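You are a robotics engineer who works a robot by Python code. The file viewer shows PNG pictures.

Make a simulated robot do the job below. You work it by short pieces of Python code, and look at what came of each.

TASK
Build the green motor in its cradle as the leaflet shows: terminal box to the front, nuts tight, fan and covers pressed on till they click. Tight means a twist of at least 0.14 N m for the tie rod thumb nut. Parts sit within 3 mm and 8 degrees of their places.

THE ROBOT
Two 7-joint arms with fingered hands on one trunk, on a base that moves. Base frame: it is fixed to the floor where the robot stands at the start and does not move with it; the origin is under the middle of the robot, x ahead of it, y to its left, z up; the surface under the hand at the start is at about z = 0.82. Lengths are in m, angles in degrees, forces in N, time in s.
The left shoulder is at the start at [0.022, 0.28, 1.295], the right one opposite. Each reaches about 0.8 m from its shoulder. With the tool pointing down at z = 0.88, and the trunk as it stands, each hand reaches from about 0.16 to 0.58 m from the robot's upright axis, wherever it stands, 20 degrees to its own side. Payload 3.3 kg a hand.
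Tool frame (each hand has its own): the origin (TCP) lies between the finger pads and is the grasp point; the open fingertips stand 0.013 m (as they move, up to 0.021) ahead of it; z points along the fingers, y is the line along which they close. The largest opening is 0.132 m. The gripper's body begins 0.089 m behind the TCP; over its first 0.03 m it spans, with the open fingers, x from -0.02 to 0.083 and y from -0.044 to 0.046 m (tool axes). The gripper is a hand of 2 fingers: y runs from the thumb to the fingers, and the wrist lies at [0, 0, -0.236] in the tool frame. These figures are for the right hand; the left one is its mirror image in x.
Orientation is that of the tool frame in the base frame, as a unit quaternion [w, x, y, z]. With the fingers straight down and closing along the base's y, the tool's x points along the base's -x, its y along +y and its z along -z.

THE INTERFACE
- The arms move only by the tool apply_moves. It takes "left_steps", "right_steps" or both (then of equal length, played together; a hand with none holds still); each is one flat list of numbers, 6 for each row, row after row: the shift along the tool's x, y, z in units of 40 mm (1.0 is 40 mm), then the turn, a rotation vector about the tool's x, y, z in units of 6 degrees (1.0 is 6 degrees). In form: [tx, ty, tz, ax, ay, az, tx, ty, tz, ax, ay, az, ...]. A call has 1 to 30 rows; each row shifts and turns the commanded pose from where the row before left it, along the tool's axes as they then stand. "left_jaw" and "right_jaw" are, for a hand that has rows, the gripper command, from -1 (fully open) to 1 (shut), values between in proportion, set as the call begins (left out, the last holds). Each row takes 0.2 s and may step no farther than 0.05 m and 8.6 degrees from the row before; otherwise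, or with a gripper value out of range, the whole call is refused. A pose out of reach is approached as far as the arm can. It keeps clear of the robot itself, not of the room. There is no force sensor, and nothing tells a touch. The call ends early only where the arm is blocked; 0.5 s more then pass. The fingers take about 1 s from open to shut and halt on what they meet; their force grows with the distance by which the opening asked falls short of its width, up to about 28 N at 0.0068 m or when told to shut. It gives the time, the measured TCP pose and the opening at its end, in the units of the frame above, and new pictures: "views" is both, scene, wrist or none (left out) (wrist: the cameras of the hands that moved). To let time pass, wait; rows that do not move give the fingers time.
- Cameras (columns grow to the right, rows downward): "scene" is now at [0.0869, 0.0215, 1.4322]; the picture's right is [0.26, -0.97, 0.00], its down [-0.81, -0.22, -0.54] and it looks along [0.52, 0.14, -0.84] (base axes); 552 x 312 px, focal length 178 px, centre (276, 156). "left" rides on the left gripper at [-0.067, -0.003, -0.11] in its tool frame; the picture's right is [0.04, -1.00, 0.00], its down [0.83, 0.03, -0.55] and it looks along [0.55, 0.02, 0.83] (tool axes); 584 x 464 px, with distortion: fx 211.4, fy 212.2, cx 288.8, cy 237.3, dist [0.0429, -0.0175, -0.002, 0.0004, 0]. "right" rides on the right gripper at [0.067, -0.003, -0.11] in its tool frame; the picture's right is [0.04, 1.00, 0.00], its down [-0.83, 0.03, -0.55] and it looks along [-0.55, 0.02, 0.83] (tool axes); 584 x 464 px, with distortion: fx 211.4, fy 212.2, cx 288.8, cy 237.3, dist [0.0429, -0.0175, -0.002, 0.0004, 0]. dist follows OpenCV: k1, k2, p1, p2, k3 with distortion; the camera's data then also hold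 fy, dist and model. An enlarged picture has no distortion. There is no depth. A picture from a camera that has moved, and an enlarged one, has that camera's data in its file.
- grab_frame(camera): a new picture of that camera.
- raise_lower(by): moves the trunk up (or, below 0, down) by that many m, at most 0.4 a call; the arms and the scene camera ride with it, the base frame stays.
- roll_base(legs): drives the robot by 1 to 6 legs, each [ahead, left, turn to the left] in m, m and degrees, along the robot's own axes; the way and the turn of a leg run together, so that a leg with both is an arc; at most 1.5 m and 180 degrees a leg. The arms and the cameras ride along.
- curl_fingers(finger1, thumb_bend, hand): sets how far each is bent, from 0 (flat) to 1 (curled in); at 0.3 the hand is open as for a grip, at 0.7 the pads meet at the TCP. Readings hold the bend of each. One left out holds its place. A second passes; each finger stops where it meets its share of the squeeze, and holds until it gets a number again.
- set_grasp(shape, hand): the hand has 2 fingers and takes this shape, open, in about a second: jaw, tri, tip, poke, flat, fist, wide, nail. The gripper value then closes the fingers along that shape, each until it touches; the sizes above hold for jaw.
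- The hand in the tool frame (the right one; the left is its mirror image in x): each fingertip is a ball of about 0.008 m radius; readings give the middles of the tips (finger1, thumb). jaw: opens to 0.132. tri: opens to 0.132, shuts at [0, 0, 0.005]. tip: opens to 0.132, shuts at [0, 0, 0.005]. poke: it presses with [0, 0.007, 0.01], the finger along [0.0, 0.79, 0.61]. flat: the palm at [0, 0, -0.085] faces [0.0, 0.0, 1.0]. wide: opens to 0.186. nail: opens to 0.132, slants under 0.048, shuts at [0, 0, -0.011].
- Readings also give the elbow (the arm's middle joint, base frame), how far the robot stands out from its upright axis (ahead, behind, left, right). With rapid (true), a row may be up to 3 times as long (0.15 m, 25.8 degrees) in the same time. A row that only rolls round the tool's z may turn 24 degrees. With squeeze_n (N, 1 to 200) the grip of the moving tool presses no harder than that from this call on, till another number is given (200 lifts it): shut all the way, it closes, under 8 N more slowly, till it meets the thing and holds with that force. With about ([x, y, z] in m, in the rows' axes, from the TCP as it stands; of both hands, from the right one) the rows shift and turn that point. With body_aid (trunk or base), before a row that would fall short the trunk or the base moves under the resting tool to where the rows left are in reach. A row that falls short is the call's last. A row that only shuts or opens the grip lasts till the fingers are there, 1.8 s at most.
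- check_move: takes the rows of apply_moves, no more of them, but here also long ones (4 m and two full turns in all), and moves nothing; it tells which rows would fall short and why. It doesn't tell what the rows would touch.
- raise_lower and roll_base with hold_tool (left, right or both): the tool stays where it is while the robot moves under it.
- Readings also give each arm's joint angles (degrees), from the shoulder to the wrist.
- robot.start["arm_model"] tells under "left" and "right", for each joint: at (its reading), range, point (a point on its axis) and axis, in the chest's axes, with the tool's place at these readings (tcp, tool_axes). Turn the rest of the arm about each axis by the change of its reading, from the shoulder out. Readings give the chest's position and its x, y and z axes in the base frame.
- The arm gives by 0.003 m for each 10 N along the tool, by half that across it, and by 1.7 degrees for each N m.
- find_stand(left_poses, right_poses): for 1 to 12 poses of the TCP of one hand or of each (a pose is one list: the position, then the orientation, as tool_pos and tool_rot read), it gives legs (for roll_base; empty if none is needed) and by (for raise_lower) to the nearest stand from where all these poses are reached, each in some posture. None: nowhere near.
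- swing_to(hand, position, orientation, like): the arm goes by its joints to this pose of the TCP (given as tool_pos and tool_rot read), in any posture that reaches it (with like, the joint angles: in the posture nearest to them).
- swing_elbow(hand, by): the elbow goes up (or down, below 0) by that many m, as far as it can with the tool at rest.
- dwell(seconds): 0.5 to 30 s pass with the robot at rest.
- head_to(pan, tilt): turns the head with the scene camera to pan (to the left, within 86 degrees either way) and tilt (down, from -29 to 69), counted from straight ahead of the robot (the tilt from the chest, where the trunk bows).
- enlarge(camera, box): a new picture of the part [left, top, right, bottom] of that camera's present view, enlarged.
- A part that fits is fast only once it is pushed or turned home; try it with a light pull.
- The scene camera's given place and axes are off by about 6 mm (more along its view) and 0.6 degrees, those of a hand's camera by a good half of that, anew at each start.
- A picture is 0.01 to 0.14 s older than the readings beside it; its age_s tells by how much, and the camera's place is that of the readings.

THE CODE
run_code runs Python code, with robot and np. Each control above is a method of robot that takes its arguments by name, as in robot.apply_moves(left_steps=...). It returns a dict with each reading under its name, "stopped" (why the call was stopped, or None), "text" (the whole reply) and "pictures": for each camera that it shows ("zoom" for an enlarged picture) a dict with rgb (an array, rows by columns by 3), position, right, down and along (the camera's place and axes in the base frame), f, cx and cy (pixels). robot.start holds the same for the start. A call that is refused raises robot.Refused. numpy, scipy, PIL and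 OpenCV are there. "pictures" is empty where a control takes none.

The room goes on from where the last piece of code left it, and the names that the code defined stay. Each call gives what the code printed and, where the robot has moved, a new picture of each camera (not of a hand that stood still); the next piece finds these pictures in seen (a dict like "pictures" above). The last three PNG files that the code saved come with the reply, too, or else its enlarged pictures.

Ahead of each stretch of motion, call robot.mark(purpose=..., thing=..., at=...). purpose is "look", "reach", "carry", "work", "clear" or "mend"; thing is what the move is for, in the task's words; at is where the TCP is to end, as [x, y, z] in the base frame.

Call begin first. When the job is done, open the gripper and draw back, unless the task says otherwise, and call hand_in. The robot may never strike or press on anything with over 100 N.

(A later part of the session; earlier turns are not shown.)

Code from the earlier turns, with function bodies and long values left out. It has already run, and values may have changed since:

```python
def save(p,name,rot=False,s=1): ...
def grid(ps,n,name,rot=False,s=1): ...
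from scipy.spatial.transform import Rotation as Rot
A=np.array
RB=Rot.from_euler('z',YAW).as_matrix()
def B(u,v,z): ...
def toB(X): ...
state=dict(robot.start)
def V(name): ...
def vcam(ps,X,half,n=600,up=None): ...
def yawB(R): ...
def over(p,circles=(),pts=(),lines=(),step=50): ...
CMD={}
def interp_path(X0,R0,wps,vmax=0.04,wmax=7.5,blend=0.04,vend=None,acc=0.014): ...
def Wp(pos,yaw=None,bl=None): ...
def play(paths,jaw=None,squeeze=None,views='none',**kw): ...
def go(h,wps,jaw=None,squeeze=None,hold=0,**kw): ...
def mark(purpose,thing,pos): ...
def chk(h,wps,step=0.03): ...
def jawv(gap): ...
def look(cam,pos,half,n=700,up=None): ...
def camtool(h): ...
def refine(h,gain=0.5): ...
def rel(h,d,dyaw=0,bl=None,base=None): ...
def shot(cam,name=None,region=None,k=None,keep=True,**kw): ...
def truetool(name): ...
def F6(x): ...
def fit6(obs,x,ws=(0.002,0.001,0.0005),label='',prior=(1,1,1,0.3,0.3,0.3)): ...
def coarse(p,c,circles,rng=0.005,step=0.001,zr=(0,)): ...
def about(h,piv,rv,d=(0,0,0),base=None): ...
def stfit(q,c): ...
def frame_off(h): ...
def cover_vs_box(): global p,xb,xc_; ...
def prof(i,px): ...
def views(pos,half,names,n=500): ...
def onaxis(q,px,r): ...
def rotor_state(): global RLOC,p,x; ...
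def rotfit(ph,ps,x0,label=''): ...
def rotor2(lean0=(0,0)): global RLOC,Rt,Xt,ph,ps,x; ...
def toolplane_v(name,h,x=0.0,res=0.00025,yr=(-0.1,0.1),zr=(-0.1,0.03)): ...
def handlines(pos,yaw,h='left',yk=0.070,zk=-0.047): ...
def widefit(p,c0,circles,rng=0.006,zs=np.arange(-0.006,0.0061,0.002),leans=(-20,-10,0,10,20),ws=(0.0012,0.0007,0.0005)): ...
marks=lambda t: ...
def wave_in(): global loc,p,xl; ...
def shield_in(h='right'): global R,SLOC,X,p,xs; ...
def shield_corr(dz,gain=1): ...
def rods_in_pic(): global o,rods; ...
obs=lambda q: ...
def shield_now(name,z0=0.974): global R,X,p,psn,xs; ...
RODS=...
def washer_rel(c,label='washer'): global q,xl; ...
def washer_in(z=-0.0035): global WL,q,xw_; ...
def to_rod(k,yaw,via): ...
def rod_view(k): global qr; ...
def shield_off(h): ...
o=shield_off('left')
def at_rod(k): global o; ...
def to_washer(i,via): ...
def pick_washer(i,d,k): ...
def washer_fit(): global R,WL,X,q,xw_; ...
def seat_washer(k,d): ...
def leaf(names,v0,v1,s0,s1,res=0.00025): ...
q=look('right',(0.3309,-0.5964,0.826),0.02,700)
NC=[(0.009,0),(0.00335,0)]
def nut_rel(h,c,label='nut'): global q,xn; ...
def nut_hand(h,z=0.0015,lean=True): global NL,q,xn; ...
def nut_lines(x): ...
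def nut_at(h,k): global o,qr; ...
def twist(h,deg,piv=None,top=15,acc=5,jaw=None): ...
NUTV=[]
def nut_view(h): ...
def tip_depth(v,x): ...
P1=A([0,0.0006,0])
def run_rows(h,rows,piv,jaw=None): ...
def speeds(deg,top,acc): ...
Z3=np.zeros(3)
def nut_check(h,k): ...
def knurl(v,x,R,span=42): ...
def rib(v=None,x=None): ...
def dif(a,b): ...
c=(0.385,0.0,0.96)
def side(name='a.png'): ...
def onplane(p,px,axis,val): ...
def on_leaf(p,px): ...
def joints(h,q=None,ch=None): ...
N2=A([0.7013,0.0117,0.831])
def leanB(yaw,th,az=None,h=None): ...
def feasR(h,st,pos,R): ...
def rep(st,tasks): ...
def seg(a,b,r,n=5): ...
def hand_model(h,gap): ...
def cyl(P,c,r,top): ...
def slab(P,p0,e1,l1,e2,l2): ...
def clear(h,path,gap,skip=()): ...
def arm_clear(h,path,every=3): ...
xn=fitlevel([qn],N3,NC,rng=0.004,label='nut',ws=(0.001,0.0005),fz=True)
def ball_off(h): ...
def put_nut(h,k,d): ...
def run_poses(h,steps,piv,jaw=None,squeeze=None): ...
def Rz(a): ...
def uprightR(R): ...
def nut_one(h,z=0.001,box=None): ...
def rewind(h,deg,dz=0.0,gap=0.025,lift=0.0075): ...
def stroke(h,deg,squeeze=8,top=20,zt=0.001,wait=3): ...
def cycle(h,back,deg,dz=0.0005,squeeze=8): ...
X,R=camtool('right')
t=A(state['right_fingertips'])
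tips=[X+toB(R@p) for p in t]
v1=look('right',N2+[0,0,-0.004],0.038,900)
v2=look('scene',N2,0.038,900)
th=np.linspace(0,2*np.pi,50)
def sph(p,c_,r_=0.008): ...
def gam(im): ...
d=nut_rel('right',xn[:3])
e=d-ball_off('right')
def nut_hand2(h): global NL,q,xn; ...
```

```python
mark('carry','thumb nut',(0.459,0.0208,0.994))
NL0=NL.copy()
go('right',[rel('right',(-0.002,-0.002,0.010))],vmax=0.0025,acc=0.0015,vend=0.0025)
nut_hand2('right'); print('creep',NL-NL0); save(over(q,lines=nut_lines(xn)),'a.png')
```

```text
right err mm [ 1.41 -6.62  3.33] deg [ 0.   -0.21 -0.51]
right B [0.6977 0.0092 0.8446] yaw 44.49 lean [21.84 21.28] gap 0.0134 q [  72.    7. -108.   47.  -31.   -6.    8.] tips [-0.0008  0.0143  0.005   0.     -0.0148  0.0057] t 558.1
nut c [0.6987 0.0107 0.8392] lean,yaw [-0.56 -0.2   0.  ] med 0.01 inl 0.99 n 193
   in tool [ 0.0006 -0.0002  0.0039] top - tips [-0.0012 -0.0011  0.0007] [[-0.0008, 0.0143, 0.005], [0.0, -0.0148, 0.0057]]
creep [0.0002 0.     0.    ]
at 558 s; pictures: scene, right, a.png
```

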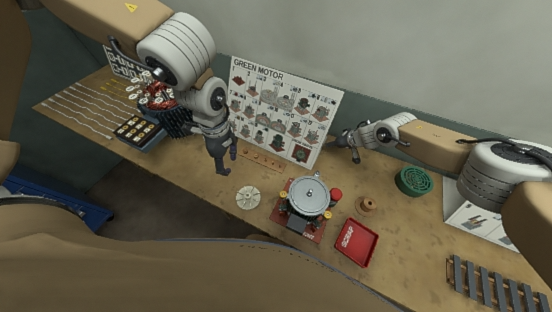

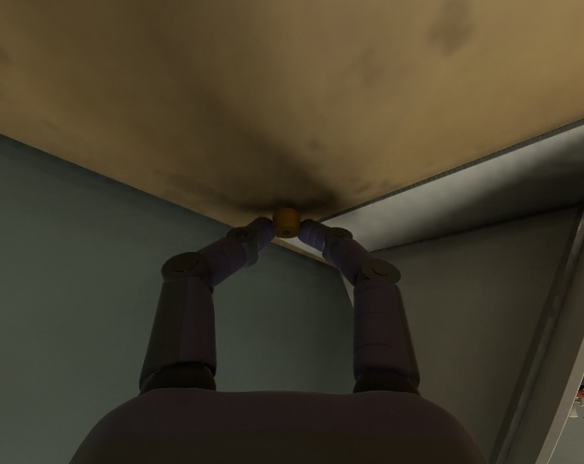

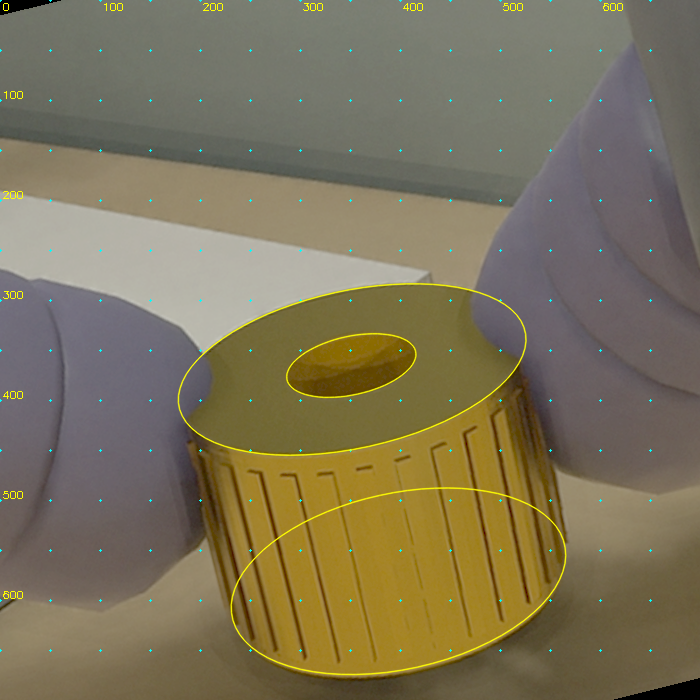

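```python
refine('right',1.0)
Rn=Rz(10)@CMD['right'][1]; off=toB(Rn@NL); tg=RODS['B'][:2]-off[:2]; X0=toB(CMD['right'][0]); zt=0.986+0.0128+0.012-off[2]
wps=[Wp(tuple(X0+[-0.035,-0.03,0.06]),None,0.03),Wp((0.54,-0.02,1.02),Rn,0.04),Wp((*tg,zt+0.012),Rn,0.012),Wp((*tg,zt),Rn)]
path=interp_path(*CMD['right'],wps,vmax=0.01,acc=0.01); clear('right',path,0.014)
r=chk('right',wps+[Wp((*tg,zt-0.022),Rn)])
def nut_at(h,k):
    global o,qr
    (nut_hand2 if abs(CMD[h][1][2,2])<0.95 else nut_hand)(h); o=shield_off(h); bot=xn[:3]+F6(xn)@[0,0,-0.0128]; d=RODS[k]+o-bot; print('rod tip - nut bottom',d)
    qr=look(h,RODS[k]+[0,0,0.004],0.024,800)
    save(over(qr,[np.r_[RODS[k]+o,0.002],np.r_[RODS[k][:2]+o[:2],0.9735+o[2],0.003]],lines=nut_lines(xn)),'a.png'); return d
if 'short' not in r['text'].split('\n')[0]:
    go('right',wps,vmax=0.032,vend=0.006,acc=0.008); d=nut_at('right','B')
```

```text
wall       42.9 mm  finger  at [0.693 0.006 0.852]
   leaflet    35.4 mm  body    at [0.693 0.006 0.852]
   motor      14.6 mm  finger  at [0.458 0.02  1.014]
13 rows: every row is in reach
right err mm [-0.56  0.07  1.81] deg [0.34 0.11 0.36]
right B [0.4575 0.0197 1.0162] yaw 54.86 lean [17.57 25.12] gap 0.0134 q [ 95.  16. -99. 129. -68. -31.  65.] tips [-0.0008  0.0143  0.005   0.0007 -0.0154  0.0041] t 561.5
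nut c [0.4579 0.0196 1.0128] lean,yaw [-1.39 -0.88  0.  ] med 0.02 inl 1.00 n 205
   in tool [0.0004 0.0002 0.0041] top - tips [-0.001  -0.0001  0.0001] [[-0.0008, 0.0143, 0.005], [0.0007, -0.0154, 0.0041]]
  shield c [0.3908 0.0194 0.9723] lean,yaw [-0. -0. -0.] med 0.04 inl 0.98 n 233
rod tip - nut bottom [ 0.0015  0.0009 -0.0137]
at 561 s; pictures: scene, right, a.png
```

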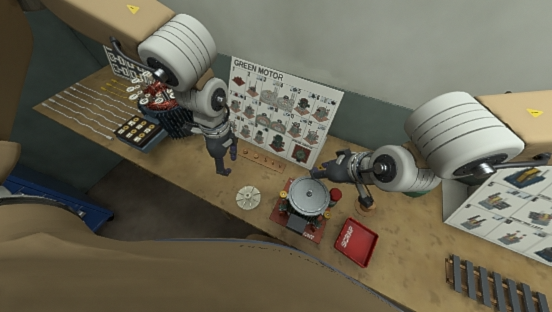

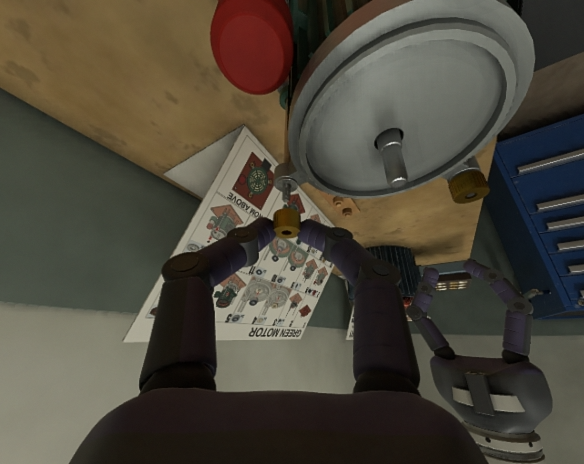

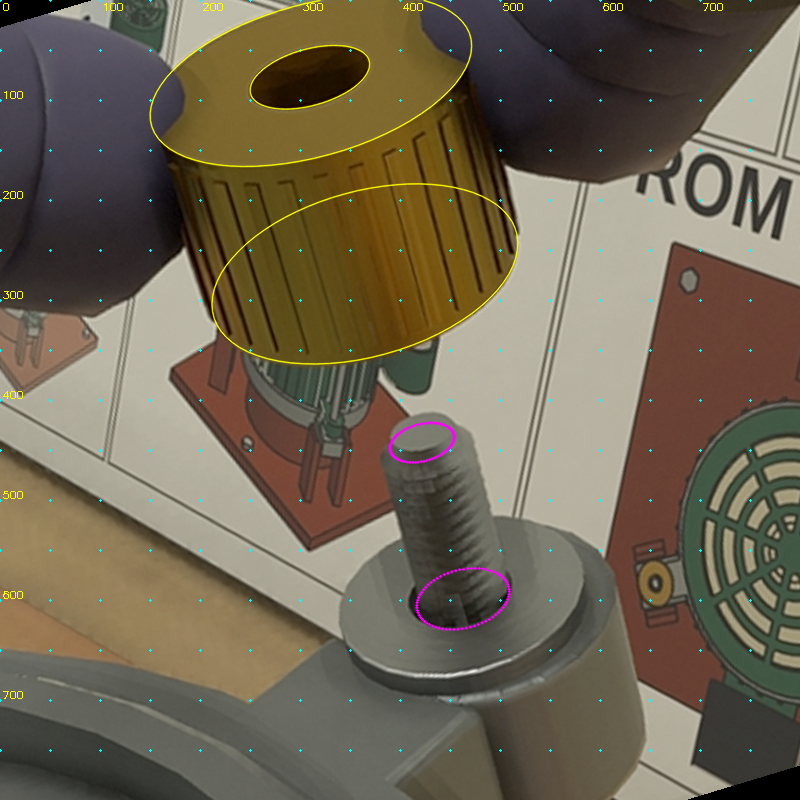

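```python
SH0=A([0.3895,0.0188,0.9719]); d=d+[0.0006,0.0007,0]
pb=NL+CMD['right'][1].T@RB@A([0,0,-0.0128])
go('right',[about('right',pb,(-0.8,1.2,0),(d[0],d[1],d[2]+0.002))],vmax=0.005,acc=0.004); d=nut_at('right','B')
save(over(look('left',RODS['B'],0.02,600)),'b.png')
```

```text
right err mm [-0.76 -1.09  1.25] deg [0.   0.04 0.25]
right B [0.4597 0.0204 1.004 ] yaw 54.76 lean [16.66 24.11] gap 0.0134 q [  94.   16. -100.  126.  -67.  -31.   62.] tips [-0.0008  0.0143  0.005   0.0007 -0.0154  0.0041] t 562.4
nut c [0.4611 0.0215 0.9993] lean,yaw [-0.34  0.01 -0.  ] med 0.02 inl 1.00 n 205
   in tool [0.0003 0.0002 0.0043] top - tips [-0.0009  0.0001  0.0001] [[-0.0008, 0.0143, 0.005], [0.0007, -0.0154, 0.0041]]
  shield c [0.3911 0.0197 0.9715] lean,yaw [-0.01  0.   -0.  ] med 0.05 inl 0.98 n 244
rod tip - nut bottom [-0.0005  0.0003 -0.001 ]
at 562 s; pictures: scene, right, a.png, b.png
```

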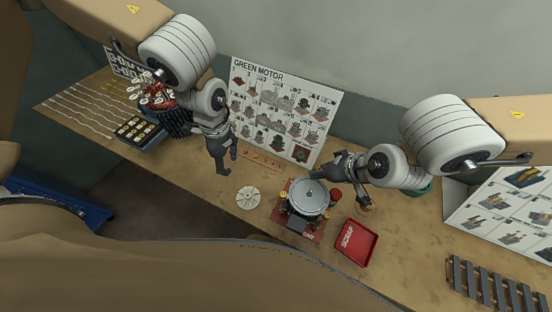

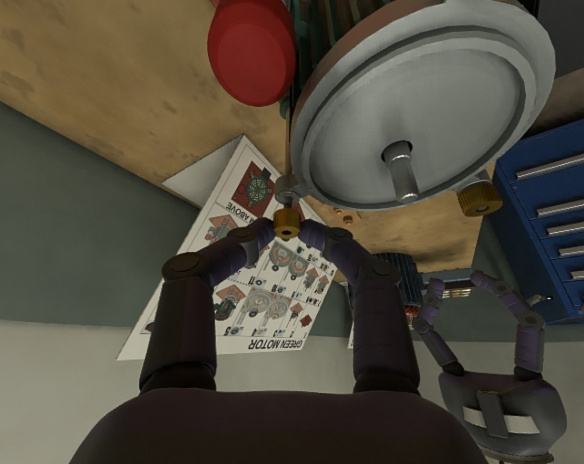

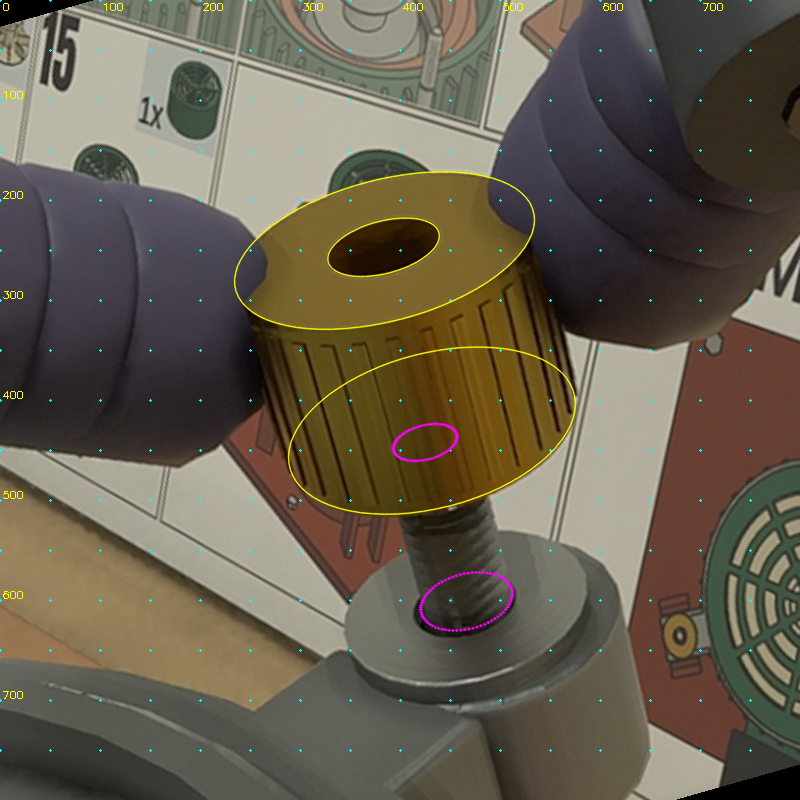

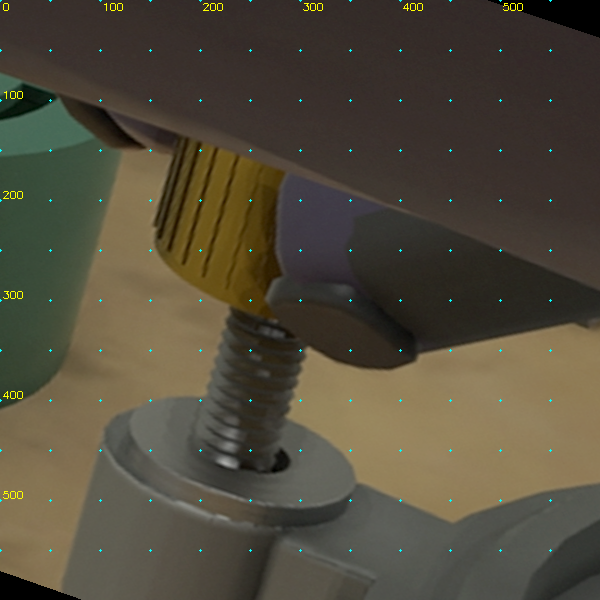

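```python
tot=(xn[2]-o[2])-0.9904+0.0008
play({'right':[rel('right',(d[0]*0.9,d[1]*0.9,-tot*f)) for f in (0.05,0.18,0.36,0.56,0.76,0.92,1)]})
d=nut_at('right','B'); print('nut top',xn[2]-o[2])
```

```text
right err mm [-0.15 -0.34  1.1 ] deg [ 0.15 -0.06  0.32]
right B [0.4599 0.0214 0.9938] yaw 54.83 lean [16.71 24.27] gap 0.0135 q [  92.   16. -100.  125.  -66.  -33.   60.] tips [-0.0008  0.0143  0.005   0.0007 -0.0154  0.0041] t 563.9
nut c [0.4605 0.0219 0.9916] lean,yaw [-0.06 -0.08 -0.  ] med 0.02 inl 1.00 n 209
   in tool [ 0.0002 -0.0001  0.0039] top - tips [-0.0007 -0.0001  0.0004] [[-0.0008, 0.0143, 0.005], [0.0007, -0.0154, 0.0041]]
  shield c [0.3906 0.0196 0.9732] lean,yaw [ 0.09  0.   -0.  ] med 0.04 inl 0.96 n 217
rod tip - nut bottom [-0.0003 -0.0002  0.0084]
nut top 0.9903191403560413
at 564 s; pictures: scene, right, a.png
```

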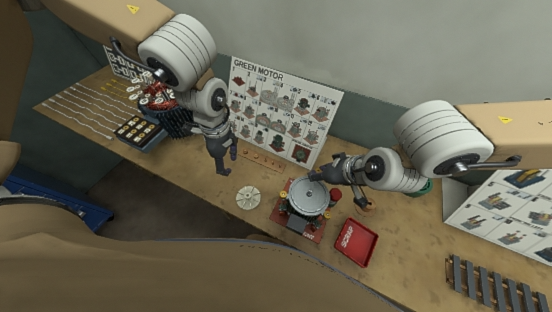

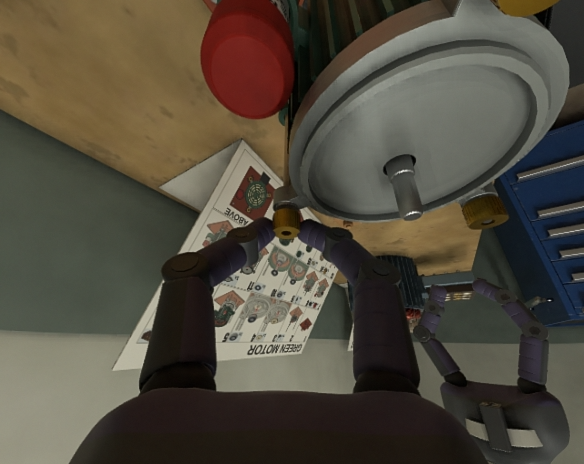

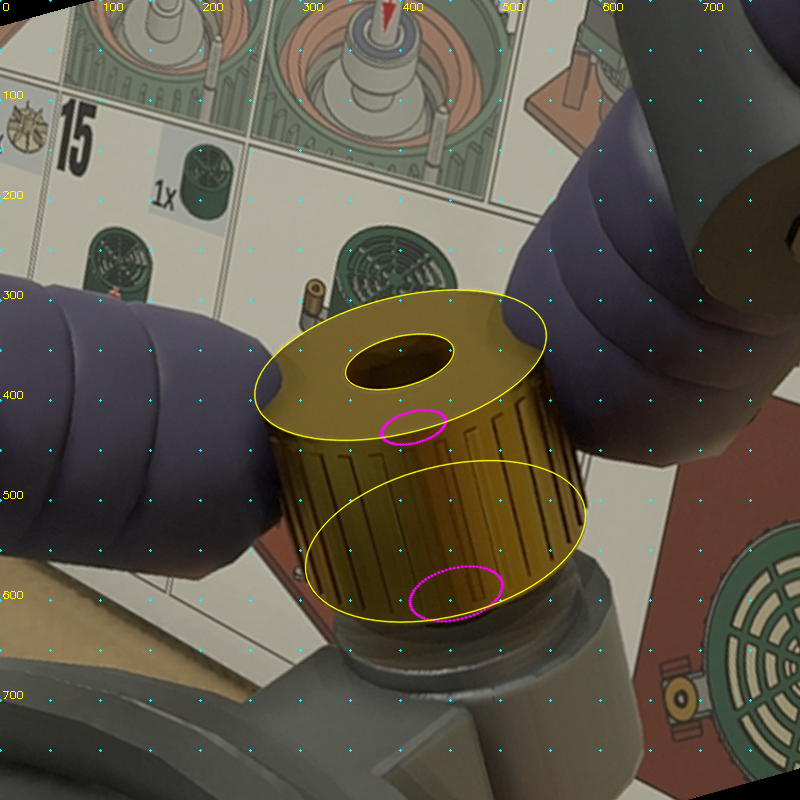

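```python
mark('work','thumb nut',(0.459,0.0208,0.991))
X,R=CMD['right']; P0=X+R@P1; Pn=X+R@NL; rv=uprightR(R); steps=[(P0,R)]; Ph=Pn+[0,0,0.0085]
for i,f_ in enumerate((0.15,0.37,0.59,0.8,1)):
    steps.append((P0+(Ph-P0)*min(1,0.45+0.3*i),Rz(5*(i+1))@Rot.from_rotvec(rv*f_).as_matrix()@R))
y_=yawB(steps[-1][1]); tot=(268-y_)%360
for a_ in speeds(tot-6,23.5,12): steps.append((Ph,steps[-1][1]@Rz(-a_)))
steps.append((Pn+[0,0,0.001],steps[-1][1]@Rz(-6)))
run_poses('right',steps,P1,jaw=jawv(0.025)); d0=nut_one('right'); save(NUTV[-1]['rgb'],'a.png')
```

```text
right err mm [-0.81 -0.06  1.96] deg [-0.07  0.09  0.59]
right B [0.4597 0.0232 0.9922] yaw -91.41 lean [-0.09 -0.07] gap 0.0248 q [ 119.  -11. -128.   95.  -44.   24. -151.] tips [ 0.      0.0196  0.0048  0.0006 -0.0195  0.0048] t 568.2
nut c [0.4598 0.02   0.9894] lean,yaw [0.01 0.   0.  ] med 0.01 inl 1.00 n 232
   in tool [-0.003   0.0012  0.0026] gap 0.0248 depth 4.52 yaw -91.5
ribs: in tool 8.3  on bench 2.4 (mod 12)  l/r 8.1 8.5
at 568 s; pictures: scene, right, a.png
```

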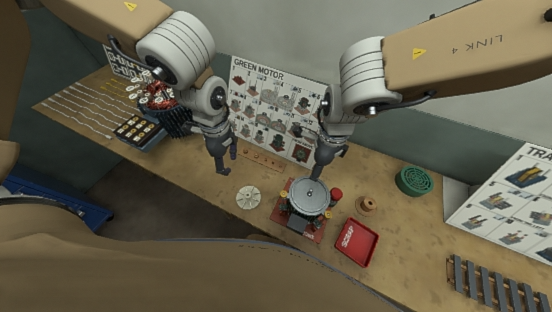

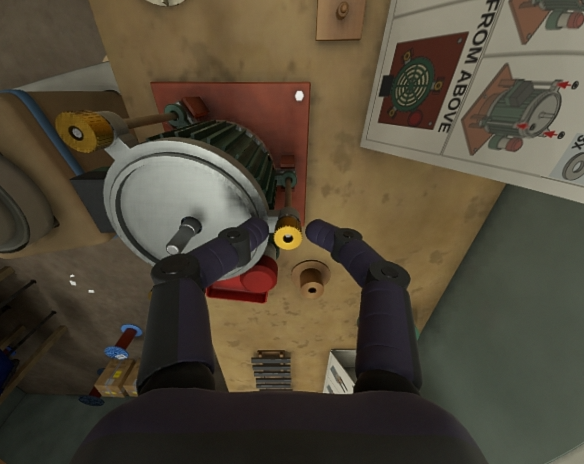

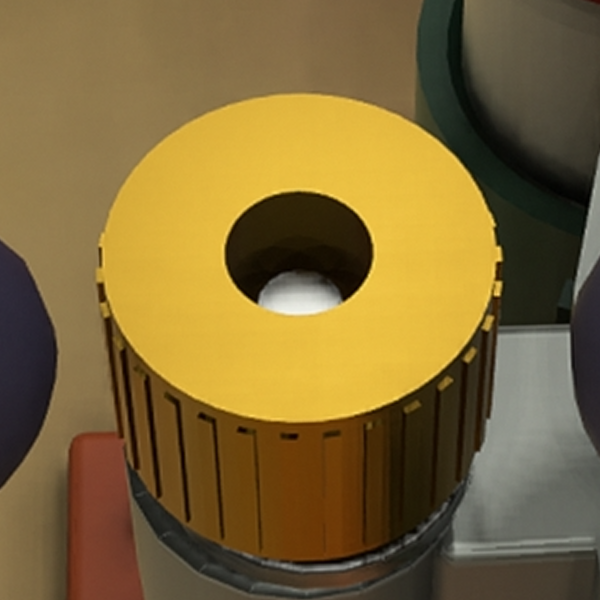

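```python
stroke('right',313,squeeze=8,zt=0.0016); d1=nut_one('right'); print('advance',(d0-d1)*1e3,state['right_fingertips'])
if abs((d0-d1)*1e3-0.85)<0.2:
    for i in range(3):
        dep=cycle('right',279,279,dz=0.0008 if i==0 else 0.0005)
        if dep is None: break
grid([v['rgb'] for v in NUTV[-3:]],3,'a.png')
```

```text
right err mm [-1.17 -1.47 -0.67] deg [ 0.04 -0.16  0.08]
right B [0.4599 0.0192 0.9886] yaw -44.92 lean [0.16 0.04] gap 0.0119 q [ 104.   -4. -109.   91.  -70.   13.  151.] tips [-0.0001  0.0127  0.0047 -0.0001 -0.0153  0.0056] t 573.1
nut c [0.4595 0.0213 0.9886] lean,yaw [ 0.01 -0.01  0.  ] med 0.02 inl 1.00 n 236
   in tool [-0.0005  0.0001 -0.0001] gap 0.0119 depth 3.58 yaw -44.9
ribs: in tool 1.5  on bench 5.6 (mod 12)  l/r 1.1 1.9
advance 0.9400000000000025 [[-0.0001, 0.0127, 0.0047], [-0.0001, -0.0153, 0.0056]]
right err mm [-1.56  0.34 -0.07] deg [0.18 0.18 0.48]
right B [0.4594 0.0213 0.9884] yaw -125.52 lean [-0.19  0.18] gap 0.0251 q [ 115.   -9. -124.   94.  -50.   21. -120.] tips [ 0.0005  0.0216  0.0049  0.0003 -0.0212  0.0039] t 577.4
nut c [0.4604 0.0204 0.989 ] lean,yaw [-0.    0.01 -0.  ] med 0.01 inl 1.00 n 208
   in tool [-0.0005 -0.     -0.0008] gap 0.0251 depth 3.58 yaw -125.5
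ribs: in tool 10.4  on bench 5.5 (mod 12)  l/r 10.1 10.8
right err mm [-1.61  0.22 -1.07] deg [-0.13 -0.45  0.08]
right B [0.4589 0.0204 0.9884] yaw -44.92 lean [ 0.45 -0.13] gap 0.0108 q [ 103.   -4. -107.   91.  -72.   12.  151.] tips [-0.0002  0.015   0.0052  0.     -0.0145  0.0051] t 581.8
nut c [0.4591 0.0207 0.9885] lean,yaw [ 0.01 -0.01 -0.  ] med 0.02 inl 1.00 n 226
   in tool [-0.0001  0.0009  0.0011] gap 0.0108 depth 2.78 yaw -44.9
ribs: in tool 1.2  on bench 6.2 (mod 12)  l/r 0.9 1.6
>>> advance 0.80 of 0.75 mm [[-0.0002, 0.015, 0.0052], [0.0, -0.0145, 0.0051]]
right err mm [ 1.12 -1.2   0.53] deg [-0.11 -0.04  0.16]
right B [0.4617 0.0198 0.9895] yaw -125.84 lean [ 0.04 -0.11] gap 0.025 q [ 116.   -9. -125.   94.  -50.   22. -119.] tips [-0.0007  0.0194  0.0045 -0.0005 -0.0213  0.0051] t 586.6
nut c [0.4586 0.0206 0.9885] lean,yaw [ 0.  0. -0.] med 0.01 inl 1.00 n 214
   in tool [-0.0006 -0.001   0.0009] gap 0.025 depth 2.82 yaw -125.9
ribs: in tool 12.0  on bench 6.2 (mod 12)  l/r 11.7 0.3
right err mm [-0.44 -0.68 -0.53] deg [ 0.08 -0.31 -0.39]
right B [0.4591 0.0199 0.9885] yaw -45.39 lean [0.31 0.08] gap 0.0129 q [ 103.   -4. -107.   91.  -72.   11.  152.] tips [ 0.0002  0.0131  0.0048  0.0002 -0.0121  0.0029] t 591.0
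nut c [0.4598 0.0196 0.9874] lean,yaw [ 0.01 -0.01  0.  ] med 0.02 inl 1.00 n 213
   in tool [-0.0001  0.0009  0.0008] gap 0.0129 depth 2.06 yaw -45.4
ribs: in tool 6.8  on bench 11.5 (mod 12)  l/r 6.3 7.3
>>> advance 0.76 of 0.75 mm [[0.0002, 0.0131, 0.0048], [0.0002, -0.0121, 0.0029]]
right err mm [-0.9  -0.43  0.27] deg [-0.15  0.07  0.  ]
right B [0.4587 0.0211 0.9888] yaw -125.99 lean [-0.07 -0.15] gap 0.0239 q [ 116.  -10. -125.   95.  -49.   22. -118.] tips [ 0.      0.02    0.0051  0.0001 -0.02    0.0048] t 595.4
nut c [0.4593 0.0199 0.9883] lean,yaw [-0.    0.01 -0.  ] med 0.01 inl 1.00 n 231
   in tool [-0.0005  0.001   0.0009] gap 0.0239 depth 2.06 yaw -126.0
ribs: in tool 3.8  on bench 11.7 (mod 12)  l/r 3.5 4.2
right err mm [-1.42 -1.17 -0.66] deg [-0.02 -0.26 -0.17]
right B [0.4583 0.0191 0.988 ] yaw -45.17 lean [ 0.26 -0.02] gap 0.0102 q [ 103.   -4. -108.   91.  -71.   12.  152.] tips [ 0.0002  0.0117  0.0048  0.0007 -0.0099  0.0033] t 600.3
nut c [0.459  0.0198 0.9875] lean,yaw [ 0.01 -0.    0.  ] med 0.02 inl 1.00 n 197
   in tool [0.0001 0.0009 0.0015] gap 0.0102 depth 1.30 yaw -45.1
ribs: in tool 4.8  on bench 9.5 (mod 12)  l/r 4.4 5.2
>>> advance 0.76 of 0.75 mm [[0.0002, 0.0117, 0.0048], [0.0007, -0.0099, 0.0033]]
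at 600 s; pictures: scene, right, a.png
```

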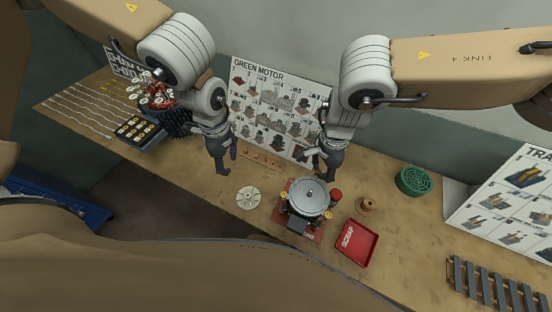

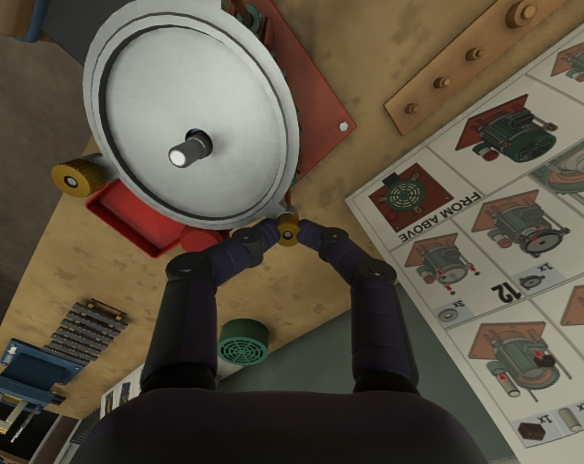

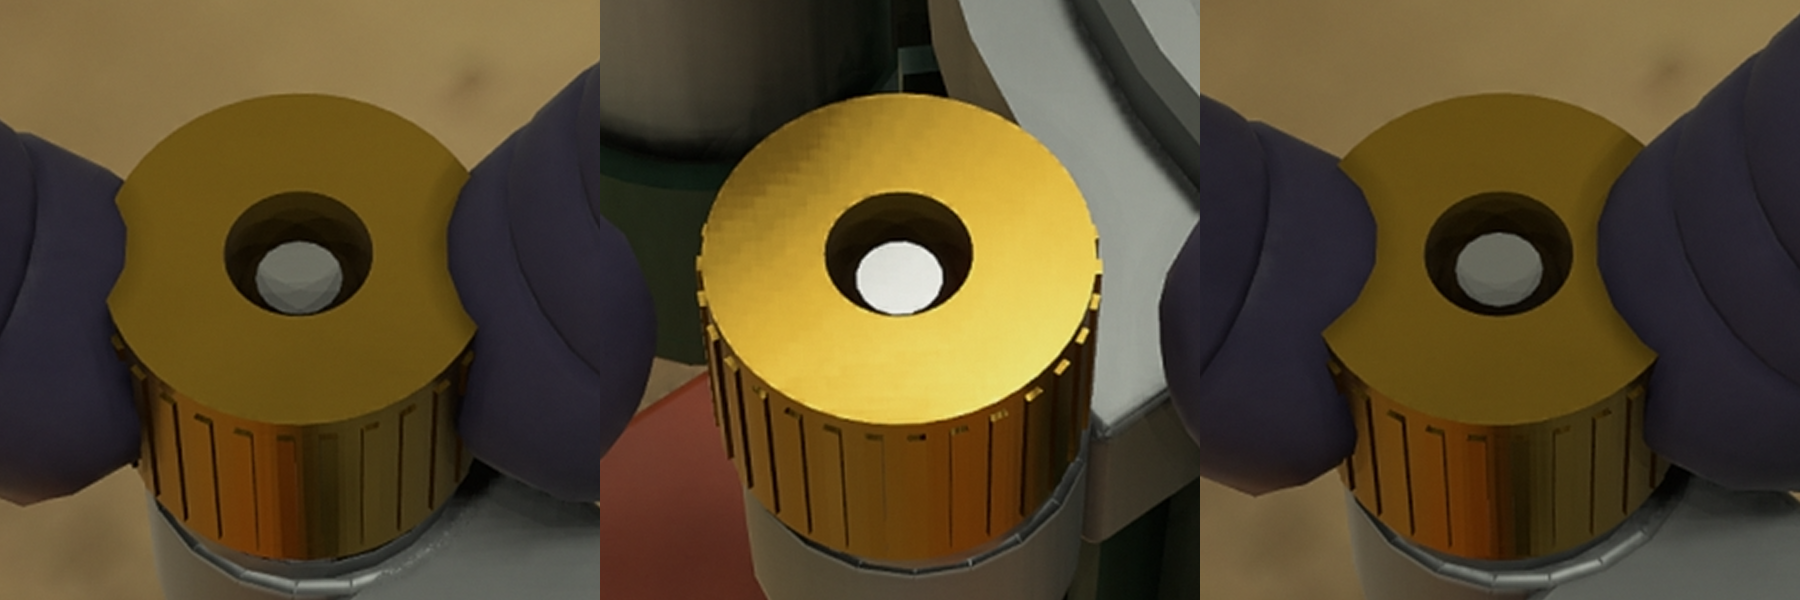

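```python
def stroke(h,deg,gap=0.008,top=20,zt=0.001,wait=2,acc=7):
    s=(NL-P1)*[0.7,0.7,0]+[0,0,np.clip(NL[2]-zt,-0.001,0.0015)]
    X,R=CMD[h]; P=X+R@(P1+s); steps=[(P,R)]*(1+wait)
    for a in speeds(deg,top,acc): steps.append((P,steps[-1][1]@Rz(a)))
    return run_poses(h,steps,P1,jaw=jawv(gap),squeeze=200)
rewind('right',279,0.0004); d0=nut_one('right')
if abs(NL[0])<0.0025 and abs(NL[1]-0.0006)<0.003 and -0.0015<NL[2]<0.0032:
    stroke('right',278,gap=0.008,zt=0.0008); d1=nut_one('right'); print('advance',(d0-d1)*1e3,state['right_fingertips'])
a=vcam(V('x4_left'),B(*c),0.085,900); b=side(); save(NUTV[-1]['rgb'],'b.png')
```

```text
right err mm [ 0.32 -0.83  0.04] deg [-0.   -0.    0.16]
right B [0.4601 0.0204 0.9883] yaw -125.84 lean [0. 0.] gap 0.0262 q [ 116.   -9. -126.   95.  -48.   22. -118.] tips [-0.0011  0.0197  0.006   0.0002 -0.02    0.0053] t 604.6
nut c [0.4592 0.0202 0.9869] lean,yaw [-0.01  0.01  0.  ] med 0.01 inl 1.00 n 227
   in tool [-0.0001 -0.0002  0.0012] gap 0.0262 depth 1.34 yaw -125.8
ribs: in tool 2.3  on bench 9.3 (mod 12)  l/r 2.0 2.6
right err mm [-0.91 -0.27 -0.43] deg [-0.06 -0.1  -0.22]
right B [0.4585 0.0204 0.9874] yaw -44.22 lean [ 0.1  -0.06] gap 0.0133 q [ 104.   -4. -108.   91.  -70.   13.  151.] tips [ 0.0002  0.0106  0.0031  0.0005 -0.0093  0.0026] t 609.5
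nut c [0.4593 0.0202 0.9864] lean,yaw [ 0. -0. -0.] med 0.01 inl 1.00 n 149
   in tool [-0.0003  0.0011  0.0016] gap 0.0133 depth 0.54 yaw -44.1
ribs: in tool 4.5  on bench 10.1 (mod 12)  l/r 4.1 4.9
advance 0.800000000000002 [[0.0002, 0.0106, 0.0031], [0.0005, -0.0093, 0.0026]]
at 610 s; pictures: scene, a.png, b.png
```

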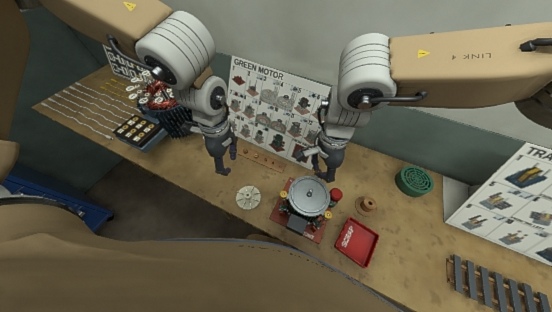

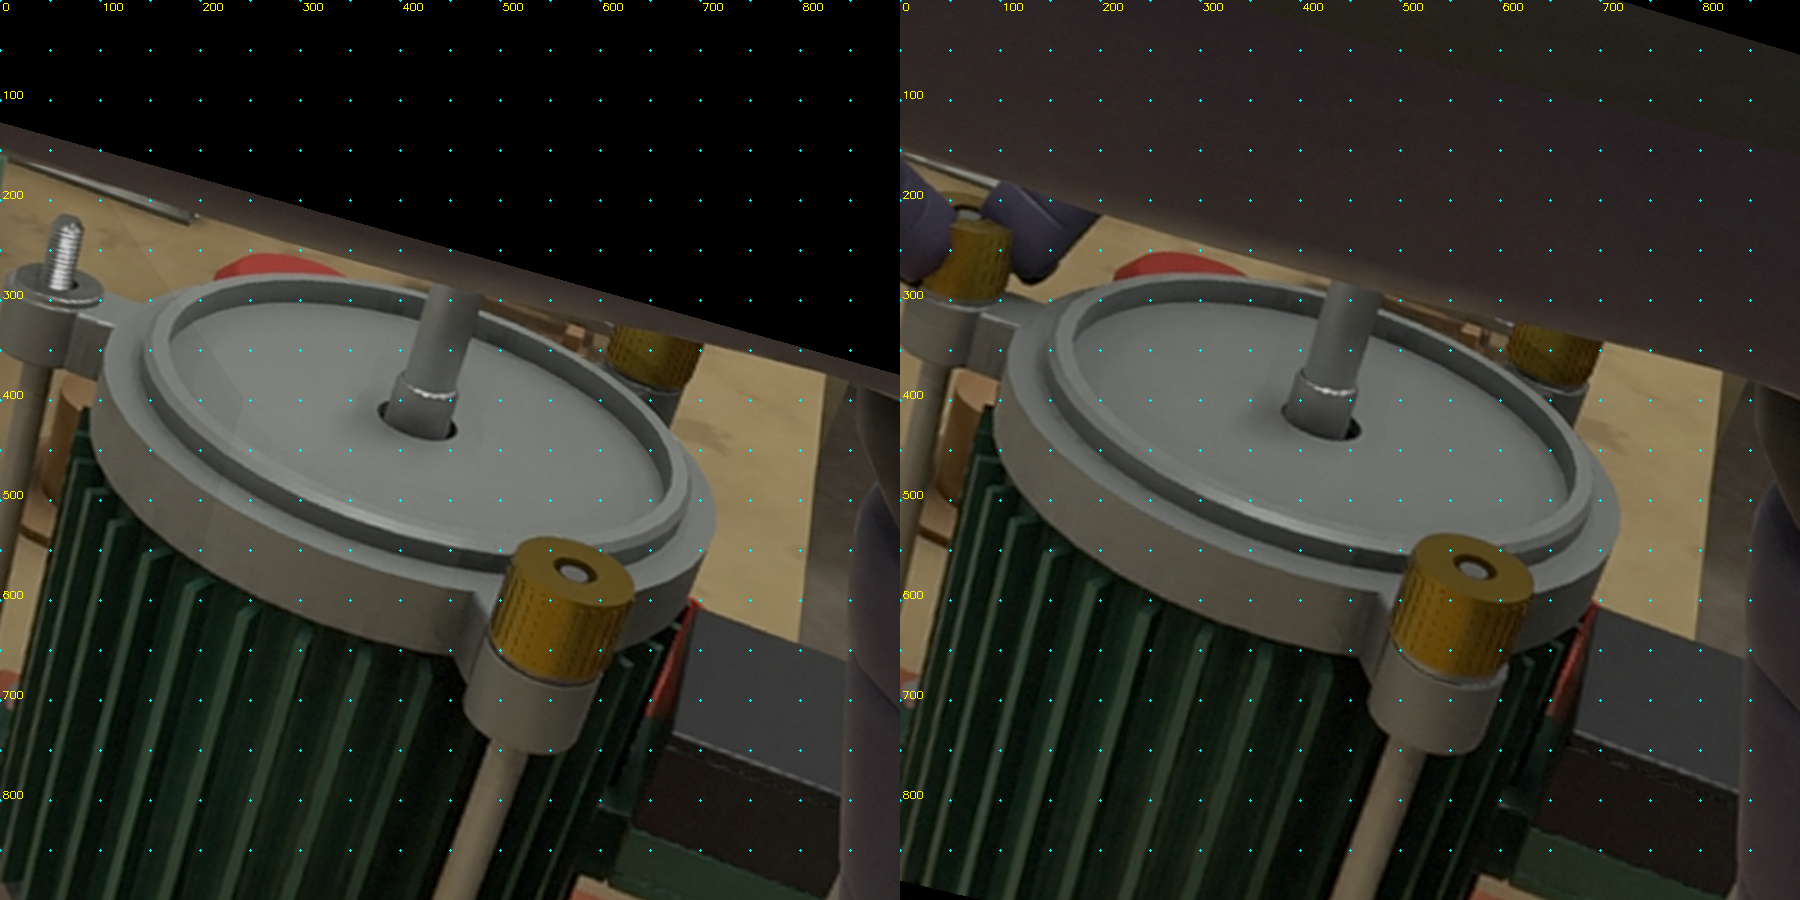

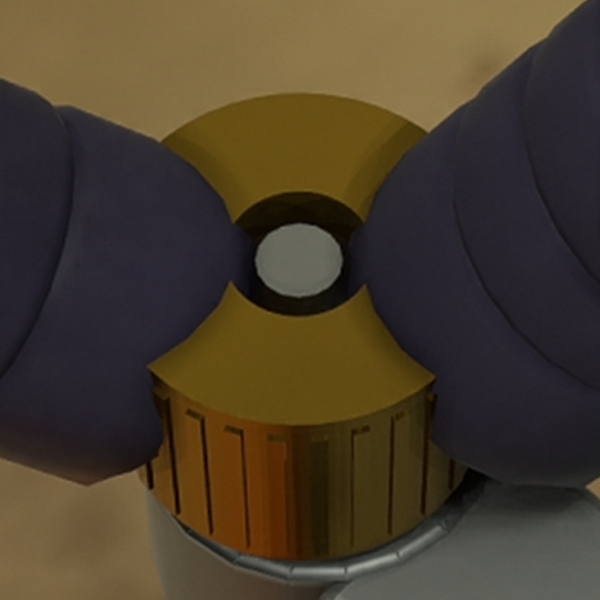

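```python
def regrip(h,deg,dz,gap=0.024):
    s=(NL-P1)*[0.7,0.7,0]
    rows=[(Z3,0),(s+[0,0,dz*0.5],-6),(A([0,0,dz*0.5]),-8)]+[(Z3,-a) for a in speeds(deg-14,20,10)]
    return run_rows(h,rows,P1,jaw=jawv(gap))
def yaw_true(h):
    """hand yaw from the picture, against the two other nuts and the bench features"""
    n=shot(h); X,R=truetool(n); return yawB(R)
regrip('right',86,0.001); d0=nut_one('right')
if abs(NL[0])<0.0025 and abs(NL[1]-0.0006)<0.003 and -0.002<NL[2]<0.002:
    stroke('right',42,gap=0.008,zt=0.0,top=8,acc=4,wait=3); d1=nut_one('right'); print('advance',(d0-d1)*1e3,state['right_fingertips'])
b=side(); grid([v['rgb'] for v in NUTV[-2:]],2,'b.png')
```

```text
right err mm [-1.31 -1.93  0.17] deg [0.11 0.03 0.17]
right B [0.4593 0.0188 0.987 ] yaw 42.17 lean [-0.03  0.11] gap 0.0244 q [ 112.   -7. -120.   94.  -57.   19.   70.] tips [-0.0001  0.0182  0.0045 -0.0002 -0.0203  0.0052] t 612.6
nut c [0.4589 0.02   0.9859] lean,yaw [0.46 0.01 0.  ] med 0.02 inl 0.98 n 233
   in tool [-0.0005  0.0009  0.001 ] gap 0.0244 depth 0.56 yaw 42.3
ribs: in tool 3.4  on bench 11.2 (mod 12)  l/r 3.2 3.7
right err mm [-0.88 -1.96  1.69] deg [ 0.24  0.08 -0.08]
right B [0.4594 0.019  0.9875] yaw -0.08 lean [-0.08  0.24] gap 0.0116 q [ 108.   -5. -113.   92.  -64.   16.  109.] tips [ 0.0004  0.0109  0.0025 -0.0001 -0.0101  0.0024] t 615.3
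nut c [0.459  0.019  0.9859] lean,yaw [0.01 0.01 0.  ] med 0.01 inl 1.00 n 169
   in tool [-0.      0.0008  0.0021] gap 0.0116 depth 0.44 yaw 0.1
ribs: in tool 0.9  on bench 2.6 (mod 12)  l/r 0.5 1.3
advance 0.12000000000000031 [[0.0004, 0.0109, 0.0025], [-0.0001, -0.0101, 0.0024]]
at 615 s; pictures: scene, right, a.png, b.png
```

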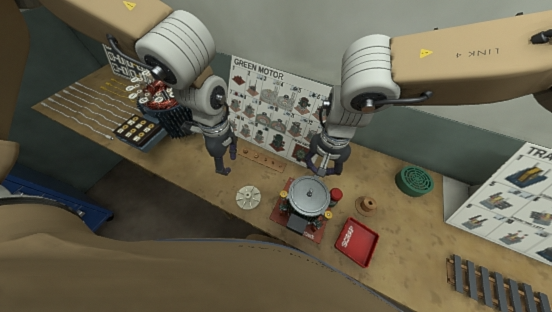

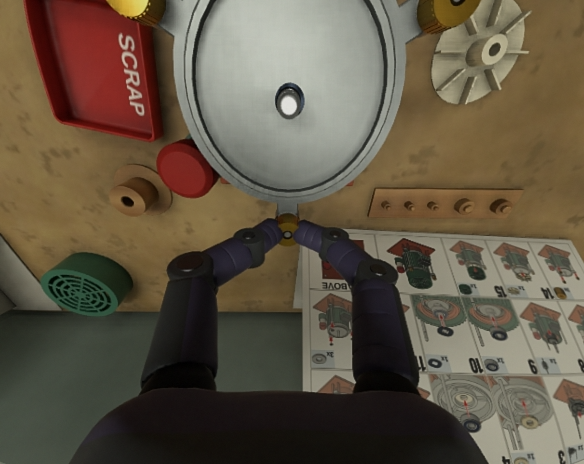

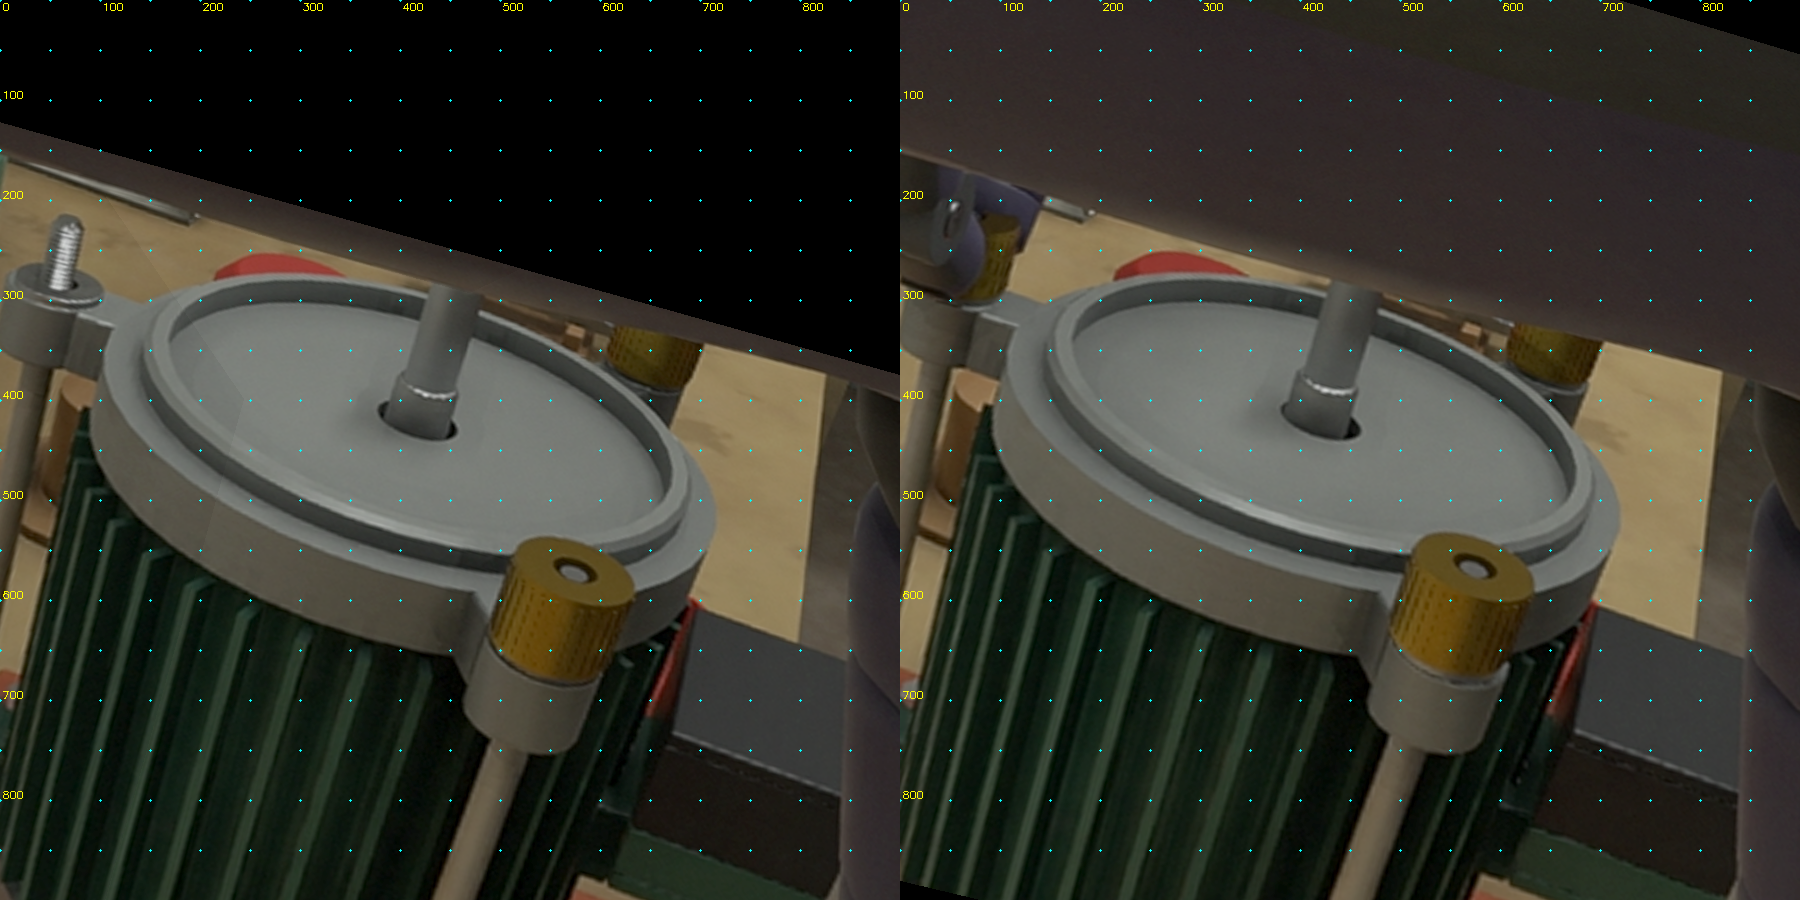

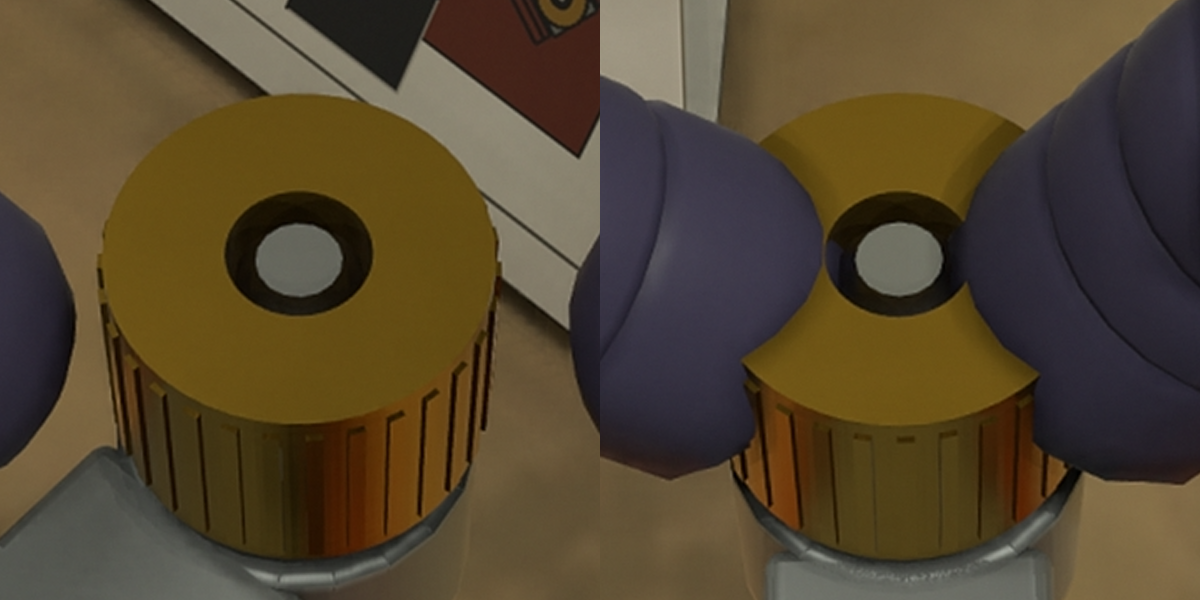

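```python
d0=d1
run_rows('right',[(A([0,0,0.0005]),4),(A([0,0,0.0005]),7),(Z3,8),(Z3,8),(Z3,7),(Z3,5),(Z3,3)],P1); d1=nut_one('right'); print('advance',(d0-d1)*1e3,state['right_fingertips'])
grid([v['rgb'] for v in NUTV[-2:]]+[look('left',RODS['B']-[0,0,0.008],0.018,600)['rgb']],3,'b.png')
```

```text
right err mm [-1.13 -1.43  3.69] deg [-0.01 -0.26  0.14]
right B [0.4588 0.0197 0.9885] yaw -41.86 lean [ 0.26 -0.01] gap 0.013 q [ 103.   -4. -108.   91.  -71.   12.  148.] tips [ 0.0004  0.0109  0.0025 -0.0001 -0.0101  0.0024] t 617.2
nut c [0.4587 0.021  0.9848] lean,yaw [ 0. -0.  0.] med 0.01 inl 1.00 n 151
   in tool [-0.     0.001  0.003] gap 0.013 depth 0.36 yaw -41.8
ribs: in tool 0.8  on bench 8.9 (mod 12)  l/r 0.3 1.2
advance 0.08000000000000021 [[0.0004, 0.0109, 0.0025], [-0.0001, -0.0101, 0.0024]]
at 618 s; pictures: scene, right, b.png
```

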